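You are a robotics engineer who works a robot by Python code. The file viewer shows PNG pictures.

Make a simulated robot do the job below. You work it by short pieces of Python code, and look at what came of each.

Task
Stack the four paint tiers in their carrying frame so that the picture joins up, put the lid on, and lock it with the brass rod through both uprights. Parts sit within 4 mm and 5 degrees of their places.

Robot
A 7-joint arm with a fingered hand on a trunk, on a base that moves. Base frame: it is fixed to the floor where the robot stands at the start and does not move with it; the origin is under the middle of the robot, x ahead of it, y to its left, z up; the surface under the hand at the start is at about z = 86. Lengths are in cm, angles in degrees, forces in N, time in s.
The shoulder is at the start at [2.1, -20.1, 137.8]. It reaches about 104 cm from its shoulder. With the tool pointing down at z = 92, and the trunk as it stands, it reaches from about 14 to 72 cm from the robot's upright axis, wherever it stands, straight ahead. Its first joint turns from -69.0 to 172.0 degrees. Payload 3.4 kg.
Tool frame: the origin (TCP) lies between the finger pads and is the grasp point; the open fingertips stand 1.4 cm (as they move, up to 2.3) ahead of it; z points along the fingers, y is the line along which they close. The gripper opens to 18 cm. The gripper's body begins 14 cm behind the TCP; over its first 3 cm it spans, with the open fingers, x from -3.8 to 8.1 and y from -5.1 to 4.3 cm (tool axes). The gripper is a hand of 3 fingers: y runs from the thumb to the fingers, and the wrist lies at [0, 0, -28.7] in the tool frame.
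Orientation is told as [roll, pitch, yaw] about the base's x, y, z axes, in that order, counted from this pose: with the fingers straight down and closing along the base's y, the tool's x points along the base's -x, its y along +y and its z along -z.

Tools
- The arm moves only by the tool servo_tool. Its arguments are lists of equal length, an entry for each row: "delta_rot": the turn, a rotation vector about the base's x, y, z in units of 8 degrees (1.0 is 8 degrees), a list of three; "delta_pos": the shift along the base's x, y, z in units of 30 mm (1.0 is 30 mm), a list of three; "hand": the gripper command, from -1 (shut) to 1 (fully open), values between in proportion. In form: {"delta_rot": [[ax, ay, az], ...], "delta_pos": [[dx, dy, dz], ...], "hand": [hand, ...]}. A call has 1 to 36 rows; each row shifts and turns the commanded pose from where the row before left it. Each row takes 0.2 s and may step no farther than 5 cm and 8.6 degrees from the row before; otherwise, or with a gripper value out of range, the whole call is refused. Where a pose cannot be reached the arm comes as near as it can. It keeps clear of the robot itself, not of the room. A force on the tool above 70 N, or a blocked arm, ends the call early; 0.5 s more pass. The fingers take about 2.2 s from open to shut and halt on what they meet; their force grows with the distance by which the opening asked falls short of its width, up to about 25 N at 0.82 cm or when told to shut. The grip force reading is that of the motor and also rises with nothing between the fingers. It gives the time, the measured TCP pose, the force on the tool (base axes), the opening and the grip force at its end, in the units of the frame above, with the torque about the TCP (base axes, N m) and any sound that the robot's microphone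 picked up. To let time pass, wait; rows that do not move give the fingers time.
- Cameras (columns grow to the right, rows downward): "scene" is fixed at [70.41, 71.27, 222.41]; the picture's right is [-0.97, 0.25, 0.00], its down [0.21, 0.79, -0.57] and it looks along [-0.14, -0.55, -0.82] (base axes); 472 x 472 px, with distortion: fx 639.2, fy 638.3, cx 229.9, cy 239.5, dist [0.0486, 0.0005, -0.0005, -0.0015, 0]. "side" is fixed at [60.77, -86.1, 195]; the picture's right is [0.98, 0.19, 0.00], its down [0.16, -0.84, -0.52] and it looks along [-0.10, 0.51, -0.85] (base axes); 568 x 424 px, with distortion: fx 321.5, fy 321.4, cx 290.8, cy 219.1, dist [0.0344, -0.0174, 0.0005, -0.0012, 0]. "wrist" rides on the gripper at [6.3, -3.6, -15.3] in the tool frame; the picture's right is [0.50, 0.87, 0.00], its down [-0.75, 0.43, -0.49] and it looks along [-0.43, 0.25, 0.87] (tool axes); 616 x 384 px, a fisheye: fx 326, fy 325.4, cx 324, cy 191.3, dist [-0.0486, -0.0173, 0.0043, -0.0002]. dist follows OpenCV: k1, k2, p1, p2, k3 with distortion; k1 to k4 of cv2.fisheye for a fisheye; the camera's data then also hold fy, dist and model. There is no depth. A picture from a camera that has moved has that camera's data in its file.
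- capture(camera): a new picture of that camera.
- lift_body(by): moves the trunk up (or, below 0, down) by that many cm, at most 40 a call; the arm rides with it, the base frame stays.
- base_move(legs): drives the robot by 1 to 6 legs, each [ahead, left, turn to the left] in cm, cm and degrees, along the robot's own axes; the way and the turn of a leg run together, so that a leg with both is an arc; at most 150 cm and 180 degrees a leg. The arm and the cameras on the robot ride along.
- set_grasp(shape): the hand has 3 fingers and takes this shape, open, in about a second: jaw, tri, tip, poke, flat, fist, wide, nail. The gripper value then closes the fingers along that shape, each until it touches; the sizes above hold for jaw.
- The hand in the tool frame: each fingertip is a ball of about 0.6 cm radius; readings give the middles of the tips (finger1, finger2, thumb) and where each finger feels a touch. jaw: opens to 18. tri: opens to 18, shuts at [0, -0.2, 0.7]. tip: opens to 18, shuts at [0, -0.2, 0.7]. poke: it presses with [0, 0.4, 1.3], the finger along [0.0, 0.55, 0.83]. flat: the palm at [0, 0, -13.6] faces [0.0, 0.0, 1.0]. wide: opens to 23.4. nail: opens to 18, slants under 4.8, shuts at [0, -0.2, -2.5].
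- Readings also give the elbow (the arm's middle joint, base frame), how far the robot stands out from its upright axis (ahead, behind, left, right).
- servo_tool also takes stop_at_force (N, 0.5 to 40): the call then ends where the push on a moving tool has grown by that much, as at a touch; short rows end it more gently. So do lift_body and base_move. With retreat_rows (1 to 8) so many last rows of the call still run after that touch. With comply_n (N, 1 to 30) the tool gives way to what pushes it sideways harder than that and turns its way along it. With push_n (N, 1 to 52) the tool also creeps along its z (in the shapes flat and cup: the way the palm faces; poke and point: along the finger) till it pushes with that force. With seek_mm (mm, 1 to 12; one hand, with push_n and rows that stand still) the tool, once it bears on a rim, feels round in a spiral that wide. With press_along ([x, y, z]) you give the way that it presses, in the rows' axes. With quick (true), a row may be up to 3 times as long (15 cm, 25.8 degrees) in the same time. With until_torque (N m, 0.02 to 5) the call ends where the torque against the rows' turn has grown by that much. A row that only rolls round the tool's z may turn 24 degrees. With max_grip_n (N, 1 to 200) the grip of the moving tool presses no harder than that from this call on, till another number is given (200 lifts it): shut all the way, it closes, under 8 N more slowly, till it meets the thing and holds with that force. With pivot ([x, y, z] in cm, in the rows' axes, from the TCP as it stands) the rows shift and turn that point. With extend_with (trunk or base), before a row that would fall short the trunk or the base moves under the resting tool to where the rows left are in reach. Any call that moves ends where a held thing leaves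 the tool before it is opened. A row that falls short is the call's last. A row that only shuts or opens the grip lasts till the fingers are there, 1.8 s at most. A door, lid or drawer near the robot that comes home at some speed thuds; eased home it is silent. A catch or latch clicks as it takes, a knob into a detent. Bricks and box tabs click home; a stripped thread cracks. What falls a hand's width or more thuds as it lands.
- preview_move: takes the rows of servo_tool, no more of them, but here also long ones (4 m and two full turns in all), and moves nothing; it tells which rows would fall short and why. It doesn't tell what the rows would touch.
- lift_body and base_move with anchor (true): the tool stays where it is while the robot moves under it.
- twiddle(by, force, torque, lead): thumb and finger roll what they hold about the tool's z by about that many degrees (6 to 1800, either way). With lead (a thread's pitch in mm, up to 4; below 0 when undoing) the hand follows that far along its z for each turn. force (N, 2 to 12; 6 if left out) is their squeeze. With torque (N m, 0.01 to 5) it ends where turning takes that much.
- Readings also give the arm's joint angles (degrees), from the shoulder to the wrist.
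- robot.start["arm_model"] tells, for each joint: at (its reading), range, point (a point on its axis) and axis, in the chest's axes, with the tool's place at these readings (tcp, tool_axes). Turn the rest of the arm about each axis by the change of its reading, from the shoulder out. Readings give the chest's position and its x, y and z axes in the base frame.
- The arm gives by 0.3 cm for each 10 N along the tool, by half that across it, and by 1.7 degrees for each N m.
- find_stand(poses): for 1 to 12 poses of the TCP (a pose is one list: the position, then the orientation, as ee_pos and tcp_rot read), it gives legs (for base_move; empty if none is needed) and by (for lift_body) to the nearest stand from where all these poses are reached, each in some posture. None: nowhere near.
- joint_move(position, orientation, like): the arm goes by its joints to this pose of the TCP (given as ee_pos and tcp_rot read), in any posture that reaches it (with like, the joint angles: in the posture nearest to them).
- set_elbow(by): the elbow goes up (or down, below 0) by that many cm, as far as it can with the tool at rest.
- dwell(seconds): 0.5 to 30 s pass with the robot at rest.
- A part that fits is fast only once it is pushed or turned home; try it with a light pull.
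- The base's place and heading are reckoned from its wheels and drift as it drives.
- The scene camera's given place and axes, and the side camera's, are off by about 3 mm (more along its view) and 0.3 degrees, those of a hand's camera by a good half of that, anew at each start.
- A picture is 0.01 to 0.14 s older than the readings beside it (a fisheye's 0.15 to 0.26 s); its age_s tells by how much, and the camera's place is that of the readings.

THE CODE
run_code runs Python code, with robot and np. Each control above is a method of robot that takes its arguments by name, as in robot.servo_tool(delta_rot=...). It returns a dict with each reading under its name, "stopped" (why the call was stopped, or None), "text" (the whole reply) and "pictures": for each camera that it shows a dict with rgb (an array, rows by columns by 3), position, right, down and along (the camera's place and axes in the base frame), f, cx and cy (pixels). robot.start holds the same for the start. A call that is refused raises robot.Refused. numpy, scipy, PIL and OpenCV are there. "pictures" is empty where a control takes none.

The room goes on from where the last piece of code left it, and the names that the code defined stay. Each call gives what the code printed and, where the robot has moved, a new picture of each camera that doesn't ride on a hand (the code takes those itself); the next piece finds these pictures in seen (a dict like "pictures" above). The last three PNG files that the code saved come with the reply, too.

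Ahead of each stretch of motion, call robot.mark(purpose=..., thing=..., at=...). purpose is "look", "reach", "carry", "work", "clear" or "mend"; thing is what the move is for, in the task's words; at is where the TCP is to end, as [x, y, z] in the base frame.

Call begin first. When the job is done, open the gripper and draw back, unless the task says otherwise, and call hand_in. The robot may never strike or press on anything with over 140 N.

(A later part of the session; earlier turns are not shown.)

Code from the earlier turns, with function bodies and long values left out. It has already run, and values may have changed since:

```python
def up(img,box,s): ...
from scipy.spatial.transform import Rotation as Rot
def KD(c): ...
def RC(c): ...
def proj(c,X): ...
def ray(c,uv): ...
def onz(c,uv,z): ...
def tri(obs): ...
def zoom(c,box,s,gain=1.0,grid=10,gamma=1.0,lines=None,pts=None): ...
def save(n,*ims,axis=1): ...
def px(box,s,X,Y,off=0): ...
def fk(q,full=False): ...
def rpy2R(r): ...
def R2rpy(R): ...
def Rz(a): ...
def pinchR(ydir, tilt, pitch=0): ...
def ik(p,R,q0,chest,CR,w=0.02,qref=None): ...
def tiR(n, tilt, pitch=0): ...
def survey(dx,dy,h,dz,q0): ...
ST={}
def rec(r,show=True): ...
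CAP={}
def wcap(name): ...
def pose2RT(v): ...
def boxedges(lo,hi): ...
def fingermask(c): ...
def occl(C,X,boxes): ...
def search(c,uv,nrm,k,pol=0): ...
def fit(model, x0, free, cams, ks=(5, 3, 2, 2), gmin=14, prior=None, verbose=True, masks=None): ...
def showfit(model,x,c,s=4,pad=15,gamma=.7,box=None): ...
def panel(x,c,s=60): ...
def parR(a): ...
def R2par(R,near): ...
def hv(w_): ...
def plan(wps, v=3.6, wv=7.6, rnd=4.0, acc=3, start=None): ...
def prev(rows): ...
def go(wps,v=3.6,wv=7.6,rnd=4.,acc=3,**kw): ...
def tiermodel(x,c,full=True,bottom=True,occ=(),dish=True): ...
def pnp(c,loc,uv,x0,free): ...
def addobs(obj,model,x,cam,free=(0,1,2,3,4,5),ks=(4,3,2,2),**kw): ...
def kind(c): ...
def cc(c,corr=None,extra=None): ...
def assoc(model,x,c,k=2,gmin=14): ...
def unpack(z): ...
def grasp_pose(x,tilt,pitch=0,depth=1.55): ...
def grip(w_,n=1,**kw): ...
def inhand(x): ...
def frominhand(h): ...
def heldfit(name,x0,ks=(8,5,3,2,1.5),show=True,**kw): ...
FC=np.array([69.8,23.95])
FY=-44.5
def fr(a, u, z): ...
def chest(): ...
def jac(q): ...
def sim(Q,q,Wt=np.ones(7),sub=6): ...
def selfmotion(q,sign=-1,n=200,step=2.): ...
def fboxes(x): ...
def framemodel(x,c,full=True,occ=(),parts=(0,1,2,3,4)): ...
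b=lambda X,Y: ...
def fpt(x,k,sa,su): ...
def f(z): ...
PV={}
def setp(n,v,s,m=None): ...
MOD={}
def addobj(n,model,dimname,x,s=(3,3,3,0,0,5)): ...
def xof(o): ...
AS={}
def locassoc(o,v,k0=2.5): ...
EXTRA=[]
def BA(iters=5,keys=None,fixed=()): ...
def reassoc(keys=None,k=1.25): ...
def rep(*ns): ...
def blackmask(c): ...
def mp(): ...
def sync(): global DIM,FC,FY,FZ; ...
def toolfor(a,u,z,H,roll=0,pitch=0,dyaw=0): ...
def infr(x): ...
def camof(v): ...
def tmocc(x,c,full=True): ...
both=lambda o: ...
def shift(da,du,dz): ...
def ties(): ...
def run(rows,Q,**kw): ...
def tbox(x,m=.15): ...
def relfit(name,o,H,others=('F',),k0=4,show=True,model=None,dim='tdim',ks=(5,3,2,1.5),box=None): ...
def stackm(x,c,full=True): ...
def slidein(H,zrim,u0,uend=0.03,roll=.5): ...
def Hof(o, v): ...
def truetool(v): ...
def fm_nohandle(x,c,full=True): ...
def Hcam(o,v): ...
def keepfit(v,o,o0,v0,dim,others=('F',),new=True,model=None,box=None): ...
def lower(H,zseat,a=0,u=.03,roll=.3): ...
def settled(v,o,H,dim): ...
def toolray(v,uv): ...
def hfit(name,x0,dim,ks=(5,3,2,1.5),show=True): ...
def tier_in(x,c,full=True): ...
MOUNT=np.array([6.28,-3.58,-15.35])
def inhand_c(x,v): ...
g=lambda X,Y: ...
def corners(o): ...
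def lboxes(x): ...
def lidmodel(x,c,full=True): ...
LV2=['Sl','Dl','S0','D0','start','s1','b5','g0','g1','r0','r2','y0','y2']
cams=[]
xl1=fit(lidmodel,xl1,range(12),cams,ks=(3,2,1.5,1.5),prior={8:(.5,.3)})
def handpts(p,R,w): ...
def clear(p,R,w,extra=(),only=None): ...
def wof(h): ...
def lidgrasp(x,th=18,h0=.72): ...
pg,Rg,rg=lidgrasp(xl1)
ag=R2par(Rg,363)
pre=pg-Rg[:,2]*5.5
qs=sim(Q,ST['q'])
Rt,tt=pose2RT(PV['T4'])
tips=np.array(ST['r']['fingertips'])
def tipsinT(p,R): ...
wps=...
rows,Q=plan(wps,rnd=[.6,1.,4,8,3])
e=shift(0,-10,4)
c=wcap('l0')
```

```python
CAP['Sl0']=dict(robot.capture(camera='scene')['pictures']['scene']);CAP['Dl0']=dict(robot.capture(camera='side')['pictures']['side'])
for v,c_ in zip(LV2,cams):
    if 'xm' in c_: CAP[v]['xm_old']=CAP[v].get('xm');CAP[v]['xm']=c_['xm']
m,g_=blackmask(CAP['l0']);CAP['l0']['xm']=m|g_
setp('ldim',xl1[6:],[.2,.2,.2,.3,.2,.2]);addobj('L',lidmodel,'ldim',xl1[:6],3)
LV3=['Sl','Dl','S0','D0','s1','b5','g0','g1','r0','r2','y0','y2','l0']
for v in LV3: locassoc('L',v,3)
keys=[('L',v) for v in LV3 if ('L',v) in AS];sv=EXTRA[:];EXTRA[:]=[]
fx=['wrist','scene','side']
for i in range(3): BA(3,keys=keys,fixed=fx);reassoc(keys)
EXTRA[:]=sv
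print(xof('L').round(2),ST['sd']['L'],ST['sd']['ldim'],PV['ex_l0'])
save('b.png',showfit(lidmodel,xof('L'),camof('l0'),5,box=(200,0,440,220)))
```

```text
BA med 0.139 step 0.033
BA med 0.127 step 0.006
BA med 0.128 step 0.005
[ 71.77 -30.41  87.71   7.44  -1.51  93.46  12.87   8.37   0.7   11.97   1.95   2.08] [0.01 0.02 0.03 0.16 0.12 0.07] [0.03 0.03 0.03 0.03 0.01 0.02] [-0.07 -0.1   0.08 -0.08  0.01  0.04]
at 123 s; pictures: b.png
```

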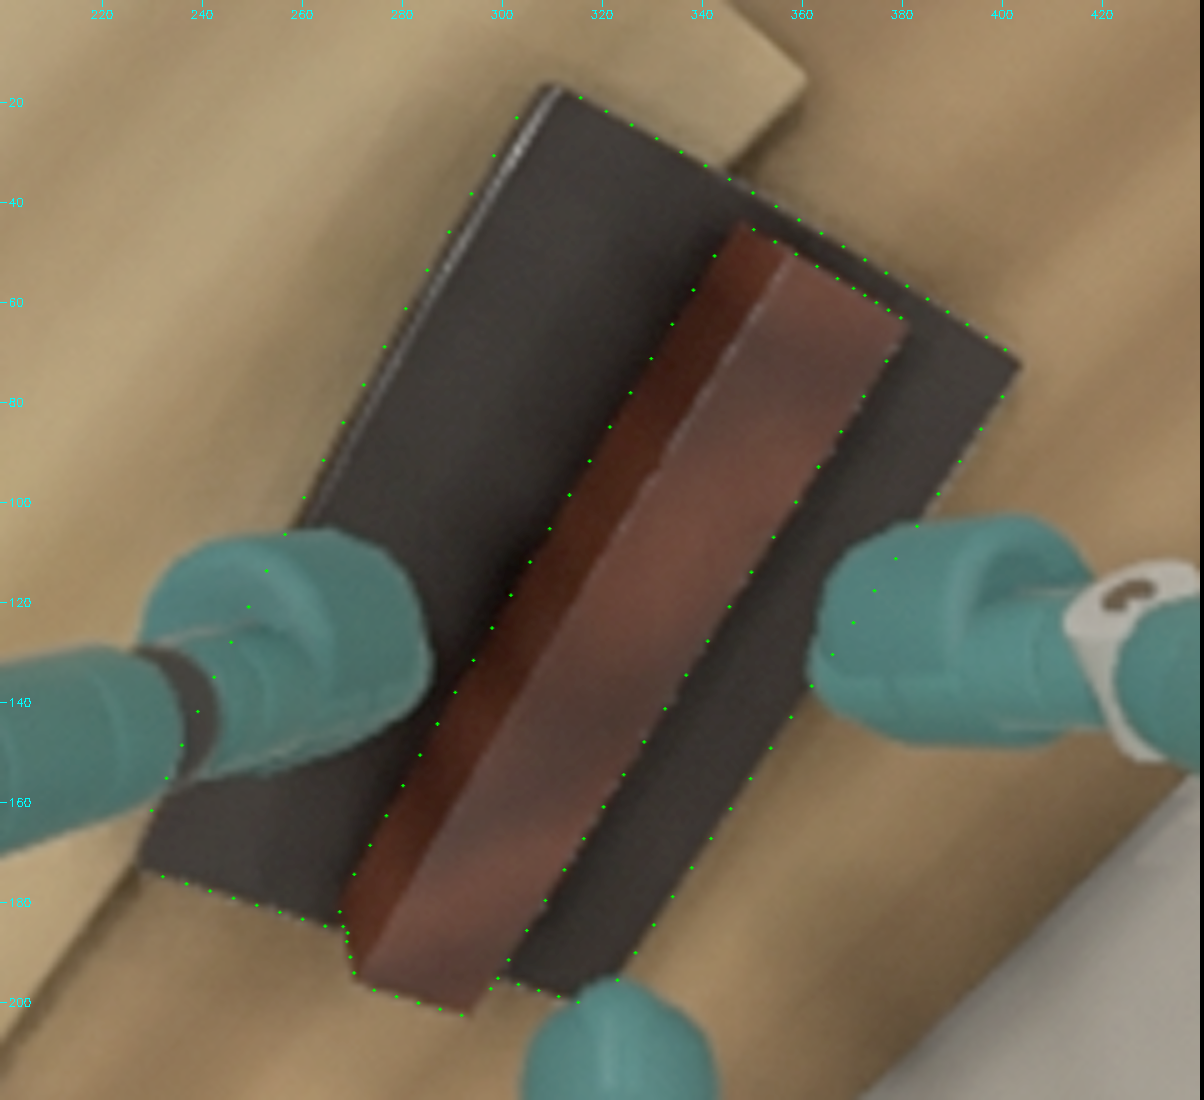

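```python
def lidgrasp(x,th=18,h0=.8):
    Rl,tl=pose2RT(x);Rg=Rl@pinchR(-90,th,0);ys=(x[10]+1.2)/np.cos(np.radians(th));r=ys/1.5;zt=.8
    thumb=tl+Rl@np.array([0,x[10]/2+.6,h0])
    return thumb-Rg@np.array([0,-r,zt]),Rg,r
pg,Rg,rg=lidgrasp(xof('L'));ag=R2par(Rg,363);print(pg,ag,rg)
k=camof('l0');print('tcp via cam',k['position']-ST['R']@np.array([6.28,-3.58,-15.35]),'raw cam',CAP['l0']['position']-ST['R']@np.array([6.28,-3.58,-15.35]),ST['p'],ST['cp'])
```

```text
[ 72.34 -30.44  89.9 ] [363.46  10.56   1.51] 2.2085783481437304
tcp via cam [ 71.11 -30.68  94.93] raw cam [ 71.1  -30.54  94.95] [ 71.12 -30.57  94.92] [ 71.41 -30.55  95.16]
at 123 s; pictures: none, as the robot has not moved
```

```python
tg=pg-Rg[:,2]*.45+[-.1,.05,0]
go([(tg,ag,4.6)],v=2.2,acc=2)
c=wcap('l1');m,g_=blackmask(c);c['xm']=m|g_
def lidrel(v,k0=4,free=False):
    locassoc('L',v,k0);keys=[('L',v)];sv=EXTRA[:];EXTRA[:]=[]
    for i in range(3): BA(3,keys=keys,fixed=['wrist','ldim']+(['ex_'+v] if free else ['L']));reassoc(keys)
    EXTRA[:]=sv;H=inhand_c(xof('L'),v);k=camof(v);R,t=pose2RT(PV['L'])
    ptc=k['position']-ST['R']@MOUNT
    print('ex',PV['ex_'+v],'tcp via cam',ptc,'tips in lid',((ptc+CAP[v]['tips']@ST['R'].T-t)@R).round(2).tolist(),'by reading',((ST['p']+CAP[v]['tips']@ST['R'].T-t)@R).round(2).tolist())
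    save('b.png',showfit(lidmodel,xof('L'),k,3.5,box=(150,0,500,300)));return ptc
print(MOUNT);ptc=lidrel('l1')
```

```text
t 124.9 stop None p [72.2, -30.3, 90.5] rpy [10.3, 1.6, -86.5] F [-0.1, 1.2, -0.4] T [0.01, 0.0, -0.01] w 4.41 g 0.2
  tips [[2.61, 1.52, 0.8], [-2.57, 1.5, 0.79], [0.0, -2.83, 0.77]] q [78.0, 49.7, -76.6, 72.8, -101.4, 79.8, -161.1] elbow [35.25, -47.56, 119.85]
   {"joints allow a turn about the tool's z of": [340.0, -10.0]}
  err [0.04 0.1  0.16] [ 0.04 -0.26  0.09] meas-cmd [-0.24  0.09 -0.08]
[  6.28  -3.58 -15.35]
BA med 0.349 step 0.042
BA med 0.181 step 0.002
BA med 0.161 step 0.001
ex [-0.01 -0.03  0.27 -0.07 -0.06  0.07] tcp via cam [ 72.07 -30.41  90.49] tips in lid [[2.67, -1.63, 2.5], [-2.51, -1.61, 2.5], [0.06, 2.52, 1.2]] by reading [[2.77, -1.76, 2.53], [-2.41, -1.74, 2.52], [0.16, 2.39, 1.23]]
at 125 s; pictures: scene, side, b.png
```

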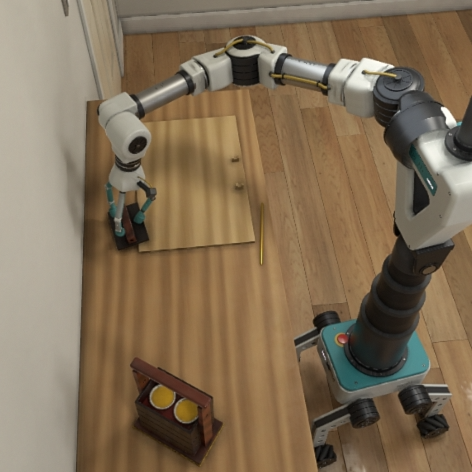

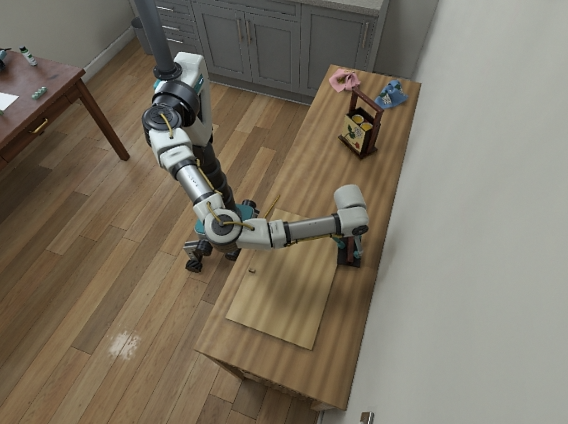

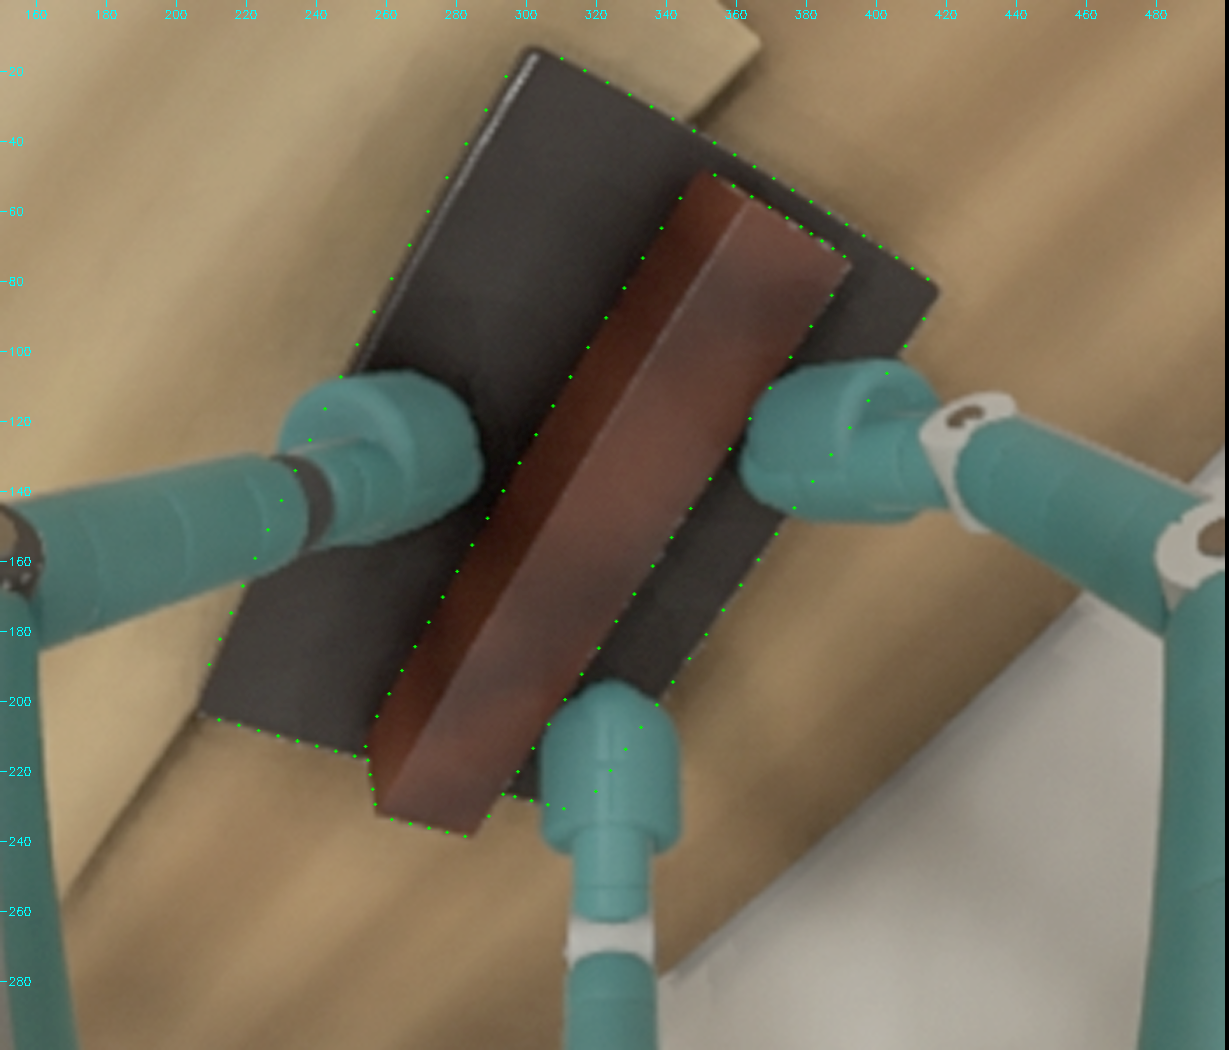

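```python
d=pg-(ptc*.7+ST['p']*.3)+[0,0,-.03];print(d)
r=robot.servo_tool(delta_pos=[(d/6).tolist()]*2+[[0,0,0]]*2,delta_rot=[[0,0,0]]*4,hand=[hv(4.3),hv(4.0),hv(4.0),hv(4.0)],max_grip_n=6);rec(r);ST['cp']=ST['cp']+d;ST['hand']=hv(4.0)
c=wcap('l2');m,g_=blackmask(c);c['xm']=m|g_
ptc=lidrel('l2')
```

```text
[ 0.23 -0.06 -0.63]
t 125.8 stop None p [72.61, -30.31, 89.91] rpy [10.4, 1.6, -86.5] F [0.7, -0.7, 0.3] T [0.02, 0.01, 0.02] w 3.9 g 0.0
  tips [[2.15, 1.34, 0.69], [-2.34, 1.35, 0.7], [0.0, -2.55, 0.74]] q [77.7, 49.3, -76.6, 71.7, -101.5, 79.2, -161.7] elbow [35.47, -47.19, 119.68]
   {'mean force': [0.41, 0.04, 0.24], 'touch': [None, None, [-0.14, -2.76, 1.48]], "joints allow a turn about the tool's z of": [340.0, -10.0]}
BA med 0.231 step 0.012
BA med 0.217 step 0.001
BA med 0.2 step 0.0
ex [ 0.01 -0.14 -0.03 -0.01 -0.02  0.04] tcp via cam [ 72.51 -30.59  89.85] tips in lid [[1.99, -1.93, 1.98], [-2.5, -1.95, 1.97], [-0.16, 1.75, 0.74]] by reading [[2.26, -2.04, 2.05], [-2.23, -2.06, 2.03], [0.11, 1.65, 0.8]]
at 126 s; pictures: scene, side, b.png
```

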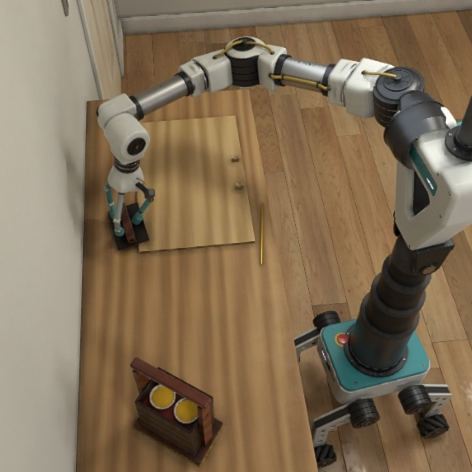

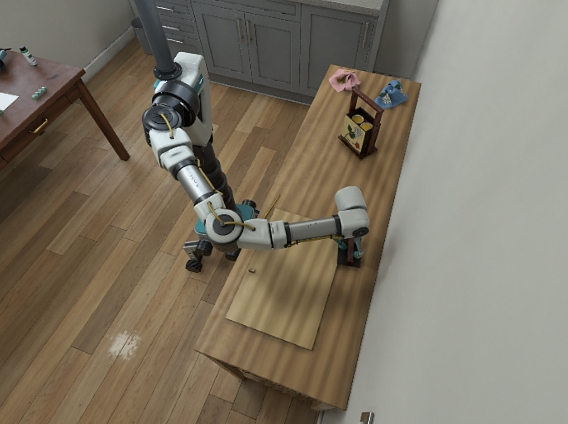

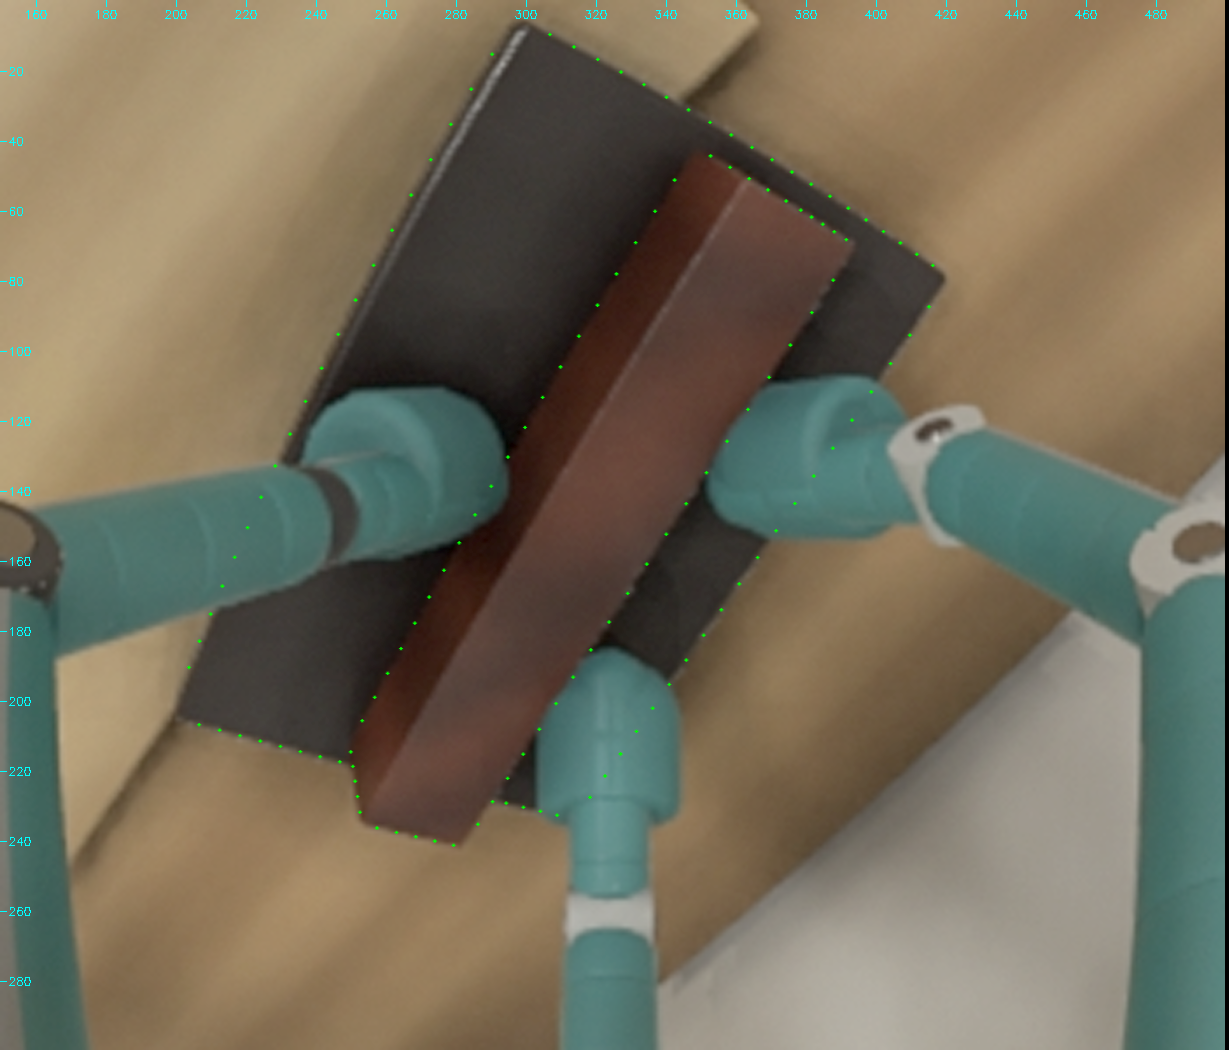

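```python
grip(0,1,max_grip_n=6)
c=wcap('l3');m,g_=blackmask(c);c['xm']=m|g_
XL0=PV['L'].copy()
setp('ex_l3',PV['ex_l2']*0,[.08]*3+[.1]*3)
x=fit(lidmodel,xof('L'),range(6),[camof('l3')],ks=(5,3,2,1.5))
def lidinhand(x,v):
    k=camof(v);R,t=pose2RT(x);Rt=CAP[v]['tR'];ptc=k['position']-Rt@MOUNT
    print('tips in lid',((ptc+CAP[v]['tips']@Rt.T-t)@R).round(2).tolist(),'hand rel',R2par(R.T@Rt,-90).round(2))
    return Rt.T@R,Rt.T@(t-ptc)
HL=lidinhand(x,'l3')
save('b.png',showfit(lidmodel,x,camof('l3'),3.5,box=(150,0,500,300)))
```

```text
t 127.1 stop None p [72.65, -30.28, 89.88] rpy [10.4, 1.6, -86.5] F [1.0, 0.7, 0.7] T [0.01, 0.03, -0.01] w 2.21 g 0.1
  tips [[1.05, 0.84, 0.83], [-1.21, 0.88, 0.84], [0.07, -2.4, 0.75]] q [77.7, 49.2, -76.6, 71.6, -101.5, 79.2, -161.7] elbow [35.44, -47.07, 119.63]
   {'mean force': [0.3, -0.04, 0.23], 'touch': [[1.04, 0.24, 0.72], [-1.19, 0.3, 0.61], [0.03, -2.0, 1.09]], "joints allow a turn about the tool's z of": [340.0, -10.0]}
fit [ 71.74 -30.28  87.74   7.72  -1.25  92.81  12.87   8.37   0.7   11.97   1.95   2.08] n 77 med 0.12
tips in lid [[0.93, -1.56, 1.68], [-1.33, -1.63, 1.68], [-0.08, 1.53, 0.75]] hand rel [-89.26  18.1    0.26]
at 127 s; pictures: scene, side, b.png
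```

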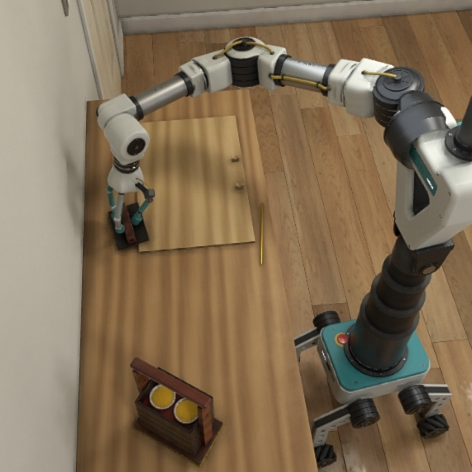

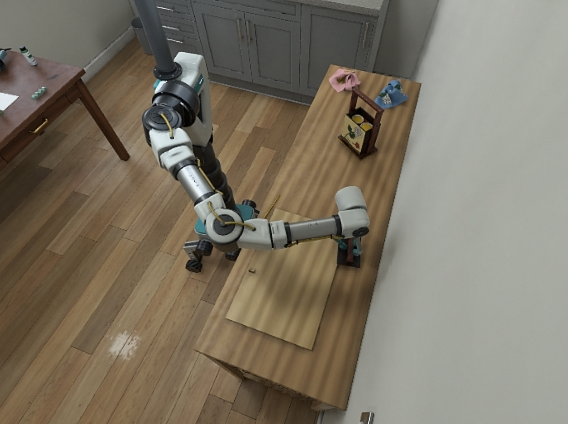

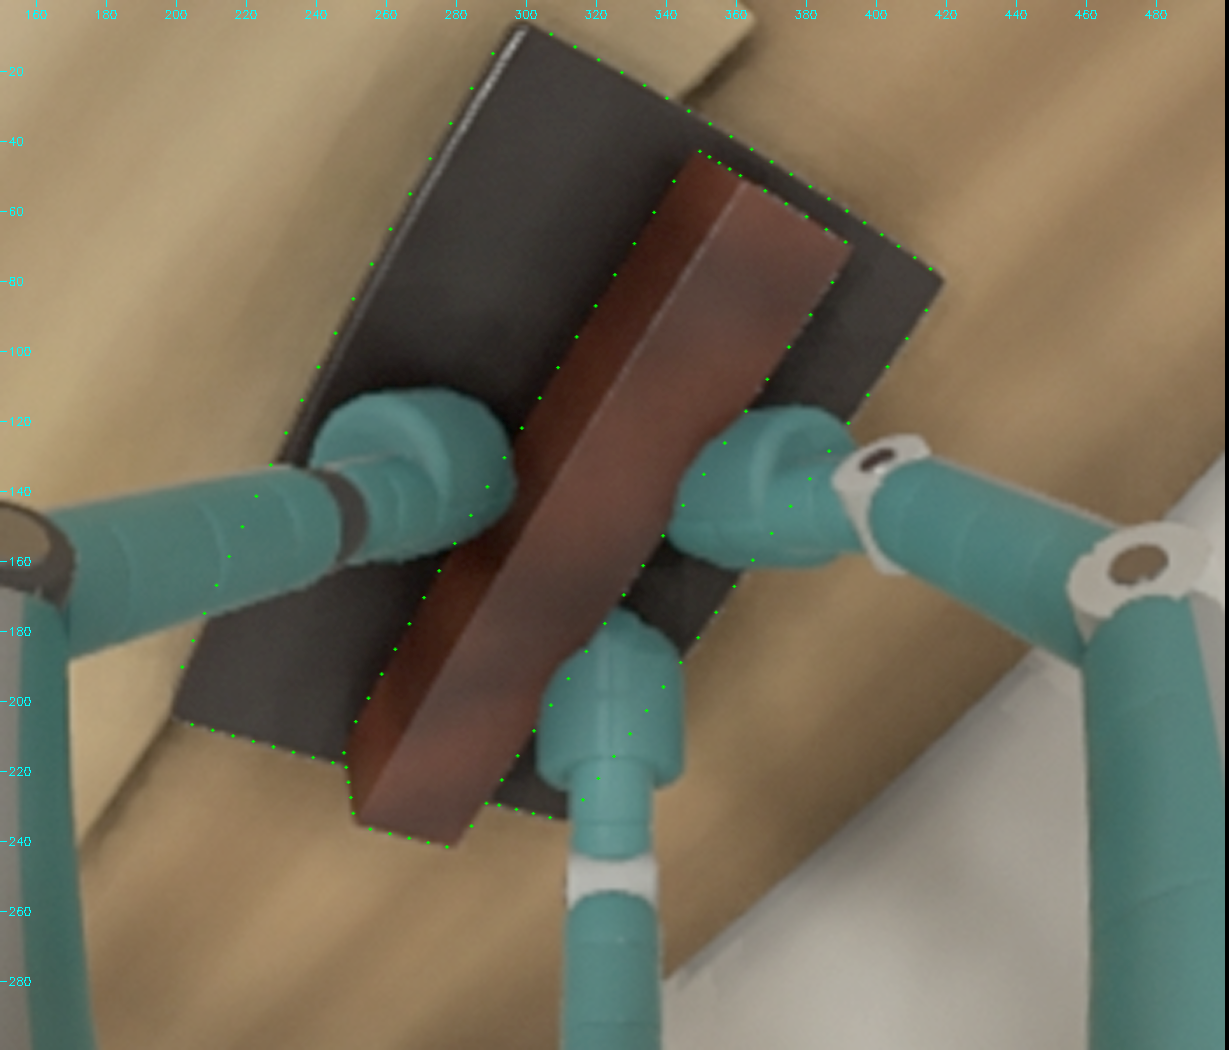

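```python
robot.mark(purpose='carry',thing='lid',at=fr(0,-3,103.5).round(1).tolist())
rows,Q=plan([(ST['p']+[-.4,.3,3.5],None,None)],v=1.6,acc=2)
rows={k:[[0,0,0] if k!='hand' else -1]*2+v for k,v in rows.items()}
run(rows,Q,max_grip_n=6)
c=wcap('l4');m,g_=blackmask(c);c['xm']=m|g_
def lidfit(v,H,ks=(6,4,2,1.5)):
    k=camof(v);Rt=CAP[v]['tR'];ptc=k['position']-Rt@MOUNT
    x0=np.r_[ptc+Rt@H[1],Rot.from_matrix(Rt@H[0]).as_euler('xyz',degrees=True),PV['ldim']]
    return fit(lidmodel,x0,range(6),[k],ks=ks)
x=lidfit('l4',HL);HL=lidinhand(x,'l4')
save('b.png',showfit(lidmodel,x,camof('l4'),3.5,box=(150,0,500,300)))
```

```text
t 129.0 stop None p [72.11, -30.16, 93.23] rpy [10.4, 1.6, -86.5] F [0.1, -0.8, -1.4] T [-0.04, 0.03, -0.04] w 1.69 g 6.2
  tips [[0.41, 0.35, 0.7], [-0.5, 0.36, 0.61], [-0.03, -2.4, 0.72]] q [80.1, 50.2, -75.9, 74.0, -100.8, 82.4, -160.5] elbow [35.07, -47.44, 120.57]
   {'touch': [[0.2, 0.22, 0.73], None, [0.01, -2.13, 0.73]], "joints allow a turn about the tool's z of": [330.0, -10.0]}
  err [-0.14 -0.18 -0.15] [0. 0. 0.] meas-cmd [-0.16 -0.01 -0.22]
fit [ 71.04 -30.06  90.93  -1.41  -1.33  91.92  12.87   8.37   0.7   11.97   1.95   2.08] n 81 med 0.12
tips in lid [[0.33, -1.41, 1.37], [-0.58, -1.43, 1.46], [-0.19, 1.29, 0.92]] hand rel [-88.43   8.96   0.31]
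at 129 s; pictures: scene, side, b.png
```

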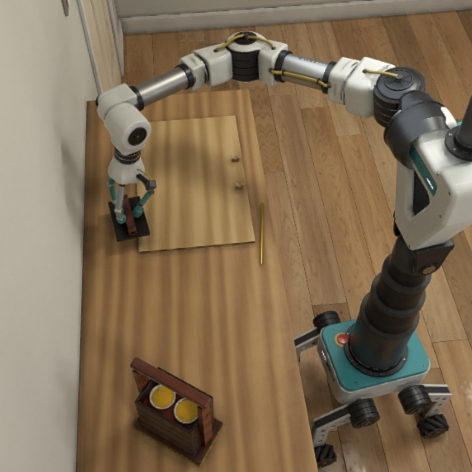

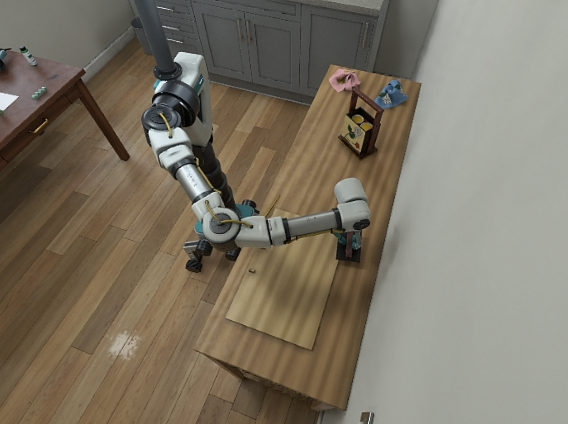

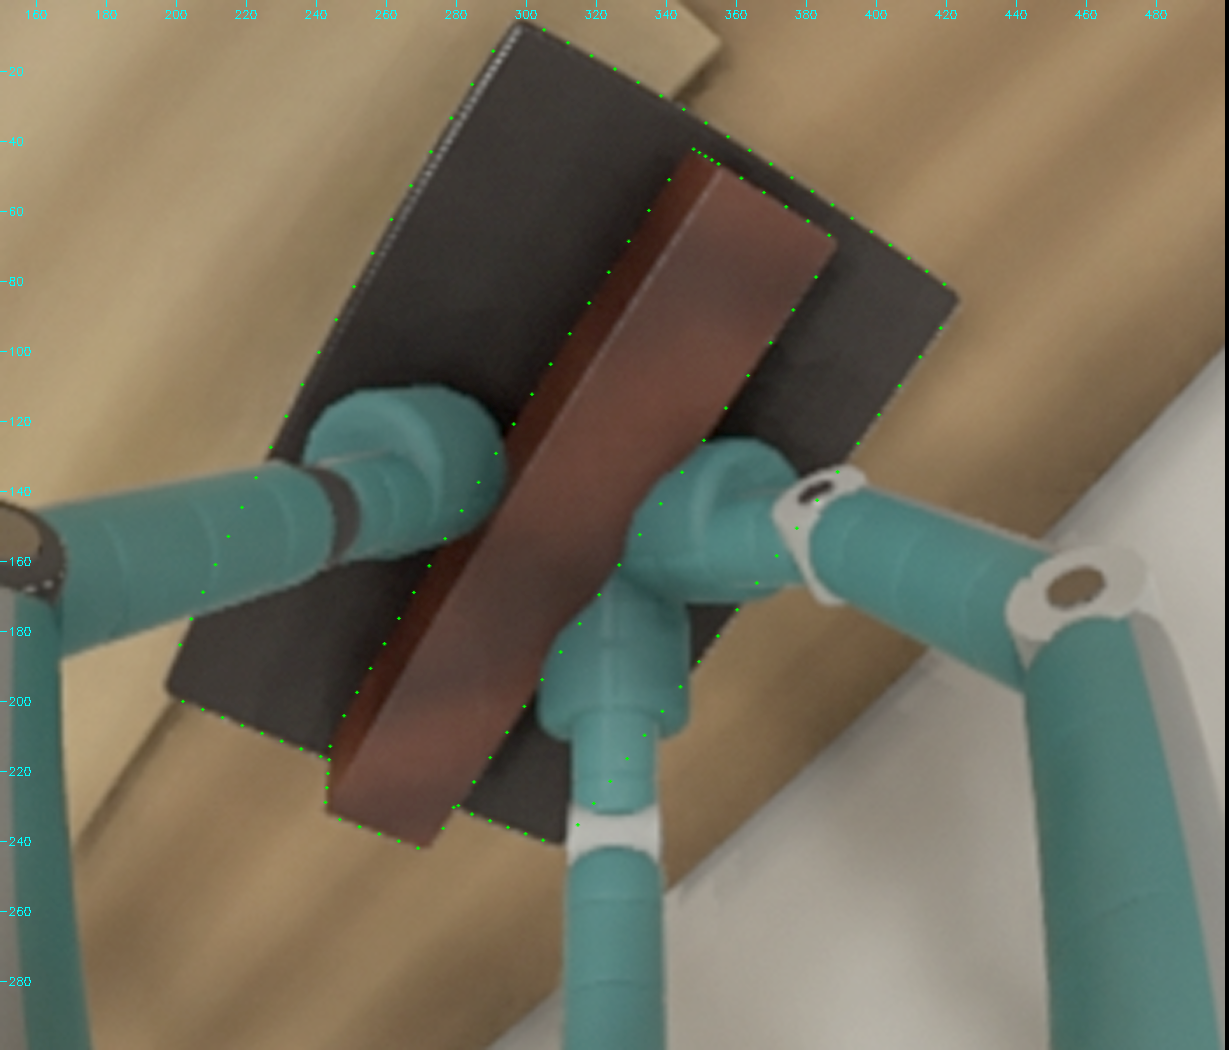

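```python
def lidtool(a,u,z,H,delta=0,pitch=0,dyaw=0):
    # lid +y points toward the robot (-u): yaw = FY+180 ; delta>0: near side low
    R,t=pose2RT(np.r_[fr(a,u,z),-delta,pitch,FY+180+dyaw]);Rt=R@H[0].T
    return t-Rt@H[1],R2par(Rt,405)
RIM=FZ+13.88
p1,a1=lidtool(0.05,-10,RIM+2.0,HL,8);print(p1,a1)
wps=[((68,-20,103.5),(375,13,0),None),((60.5,8,p1[2]+.3),(400,16,0),None),(p1,a1,None)]
rows,Q=plan(wps,v=3.0,rnd=[9,7]);qs=sim(Q,ST['q']);print(qs[[0,5,10,-5,-1]].round(0));prev(rows)
def lidclear(p,R,H):
    Rl=R@H[0];tl=p+R@H[1];Rf,tf=pose2RT(xof('F'));g=np.array([[a,b,z] for a in np.linspace(-6.44,6.44,14) for b in np.linspace(-4.2,4.2,29) for z in(0,-.7)]+[[a,b,-1.14] for a in np.linspace(-5.85,5.85,5) for b in np.linspace(-3.6,3.6,37)])
    L=(g@Rl.T+tl-tf)@Rf;bs=list(fboxes(xof('F')))+[([-6.38,-4.44,0],[6.52,4.02,13.88])]
    return np.round([np.linalg.norm(np.maximum(np.maximum(np.array(lo)-L,L-np.array(hi)),0),axis=1).min() for lo,hi in bs],2)
for i in range(len(Q)-8,len(Q)): print(Q[i].round(1),lidclear(Q[i,:3],parR(Q[i,3:6]),HL))
run(rows,Q,max_grip_n=6)
c=wcap('l5');m,g_=blackmask(c);c['xm']=m|g_
x=lidfit('l5',HL);HL=lidinhand(x,'l5')
save('b.png',showfit(lidmodel,x,camof('l5'),2.5,box=(0,0,616,384)))
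```

```text
[ 63.55  17.36 105.19] [407.15  16.95   0.09]
[[  80.   50.  -76.   74. -101.   82. -160.]
 [  85.   49.  -75.   85. -100.   88. -157.]
 [  89.   39.  -74.   93.  -99.   91. -152.]
 [  91.   17.  -76.   87.  -99.   90. -153.]
 [  91.    7.  -76.   75. -100.   87. -161.]]
21 rows: every row is in reach
fingertips at the last pose, as now bent (base frame): [[63.7, 18.2, 104.8], [64.3, 17.6, 104.8], [62.1, 15.9, 103.9]]
[ 62.2   1.6 105.  394.3  15.3   0.   -1. ] [19.4  19.   15.37 16.99 12.3 ]
[ 61.6   4.5 105.2 396.8  15.6   0.   -1. ] [18.71 16.35 14.46 15.64 10.95]
[ 61.3   7.4 105.3 399.3  15.9   0.   -1. ] [17.91 13.71 13.07 14.08  9.37]
[ 61.5  10.3 105.4 401.7  16.2   0.   -1. ] [17.03 11.05 11.08 12.31  7.48]
[ 62.2  13.2 105.3 403.9  16.5   0.   -1. ] [16.14  8.33  8.57 10.37  5.3 ]
[ 62.9  15.3 105.3 405.5  16.7   0.1  -1. ] [15.62  6.3   6.49  8.99  3.66]
[ 63.3  16.7 105.2 406.6  16.9   0.1  -1. ] [15.39  4.99  5.07  8.15  2.7 ]
[ 63.6  17.4 105.2 407.1  17.    0.1  -1. ] [15.29  4.36  4.35  7.77  2.29]
t 133.6 stop None p [63.59, 17.34, 105.41] rpy [16.9, 0.1, -42.9] F [0.1, 0.1, -0.1] T [0.02, -0.03, 0.01] w 1.69 g 6.0
  tips [[0.45, 0.35, 0.85], [-0.5, 0.36, 0.61], [-0.01, -2.39, 0.66]] q [91.0, 7.4, -75.9, 74.8, -100.2, 87.3, -160.7] elbow [47.04, -21.83, 125.65]
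   {'touch': [[0.15, 0.13, 0.68], None, [0.02, -2.0, 0.79]], "joints allow a turn about the tool's z of": [350.0, -10.0]}
  err [ 0.04 -0.02  0.22] [-0.05 -0.05  0.01] meas-cmd [-0.12 -0.03 -0.  ]
fit [ 63.1   16.97 103.18  -8.46   0.52 135.95  12.87   8.37   0.7   11.97   1.95   2.08] n 70 med 0.11
tips in lid [[0.33, -1.43, 1.23], [-0.63, -1.42, 1.46], [-0.18, 1.3, 1.01]] hand rel [-88.96   8.45   0.78]
at 134 s; pictures: scene, side, b.png
```

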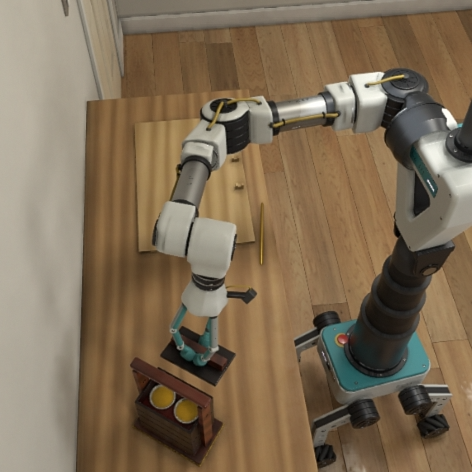

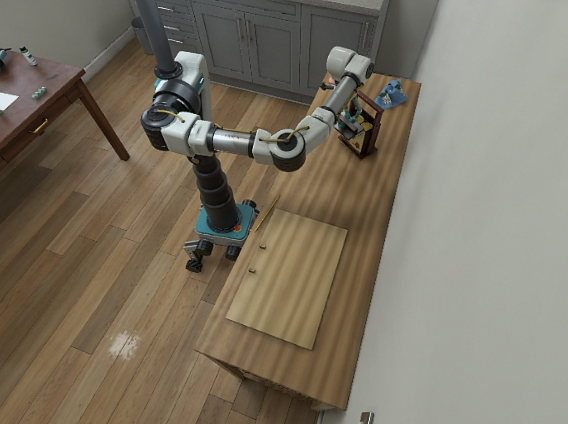

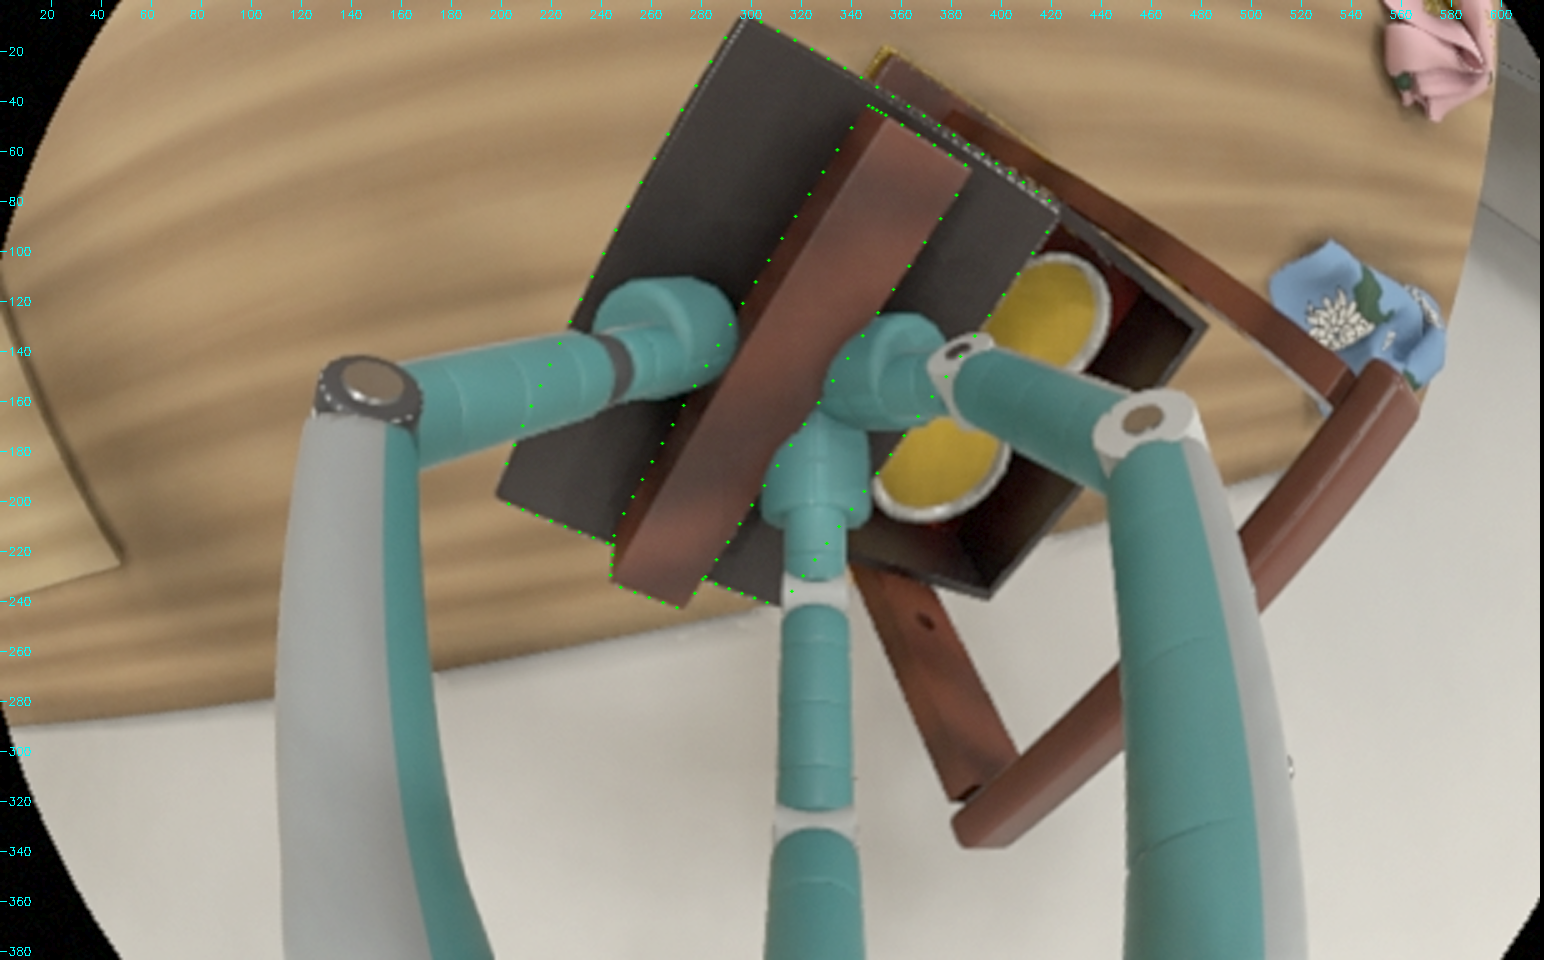

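```python
def lbx(x,m=.1):
    R,t=pose2RT(x);return [(R,t,np.array(lo)-m,np.array(hi)+m) for lo,hi in lboxes(np.r_[x[:6],PV['ldim']])]
def fbx(m=.05):
    Rf,tf=pose2RT(xof('F'));return [(Rf,tf,np.array(lo)-m,np.array(hi)+m) for lo,hi in fboxes(xof('F'))[1:]]
def topm(x,c,full=True):
    o=tiermodel(x,c,full,bottom=False,occ=c.get('tocc',()))
    if full:
        R,t=pose2RT(x);L=(o[0]-t)@R;C=(c['position']-t)@R
        # rim edges against the dark uprights are unreliable
        o[2][(abs(L[:,0])>x[6]/2-.02)&(abs(L[:,2])<.01)&(L[:,0]*C[0]>0)&(L[:,1]<1.5)]=False
    return o
dimT=MOD['T4'][1];x4=PV['T4'].copy();MOD['T4']=(topm,dimT);setp('T4',np.r_[x4[:3],0,0,x4[5]],[.3,.3,.3,.3,.3,1])
stk=[tbox(xof(k),.05) for k in('T1','T2','T3','T4')]
m,g_=blackmask(CAP['y10']);CAP['y10']['xm']=m|g_
for v in('y10','Sl0','Dl0'): CAP[v]['tocc']=fbx();CAP[v]['occ']=stk
def lidview(v,o,x):
    c=CAP[v];addobj(o,lidmodel,'ldim',x[:6],3);c['tocc']=fbx()+lbx(x);c['occ']=stk+lbx(x);c['locc']=fbx(.1)
    AS[o,v]=assoc(lidmodel,xof(o),camof(v),1.25)
    for k in('F','T4'): locassoc(k,v,3)
    return [(o,v),('F',v),('T4',v)]
keys=lidview('l5','L5',x)
for v in('y10','Sl0','Dl0'):
    for k in('F','T4'): locassoc(k,v,2.5);keys.append((k,v))
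sv=EXTRA[:];EXTRA[:]=[]
for i in range(3): BA(3,keys=keys,fixed=['wrist','scene','side','fdim','ldim',dimT,'F']);reassoc(keys)
EXTRA[:]=sv
print([(k,len(AS[k][0])) for k in keys]);print('T4',infr(PV['T4']),ST['sd']['T4'])
def linfr(x): 
    y=infr(x);y[5]=(y[5]+360)%360-180;return y.round(2)
print('lid',linfr(PV['L5']),ST['sd']['L5'],PV['ex_l5'],PV['ex_y10'])
def showall(objs,v,s=3.2,box=(180,0,600,360)): return showfit(lambda x,c:[np.concatenate(k) for k in zip(*[MOD[j][0](xof(j),c) for j in objs])],None,camof(v),s,box=box)
save('b.png',showall(('L5','F','T4'),'l5'));save('c.png',showall(('F','T4'),'y10',4,(30,0,380,200)))
```

```text
BA med 0.242 step 0.03
BA med 0.199 step 0.016
BA med 0.178 step 0.036
[(('L5', 'l5'), 64), (('F', 'l5'), 63), (('T4', 'l5'), 78), (('F', 'y10'), 43), (('T4', 'y10'), 93), (('F', 'Sl0'), 112), (('T4', 'Sl0'), 59), (('F', 'Dl0'), 159), (('T4', 'Dl0'), 74)]
T4 [ 0.06 -0.24 13.73 -0.17 -0.03  0.06] [0.01 0.01 0.03 0.16 0.16 0.14]
lid [  0.31 -10.05  15.94  -8.47   0.46   0.33] [0.02 0.02 0.04 0.24 0.18 0.14] [ 0.08 -0.21 -0.06 -0.04  0.05 -0.13] [ 0.12 -0.02  0.1  -0.01  0.06 -0.13]
at 134 s; pictures: b.png, c.png
```

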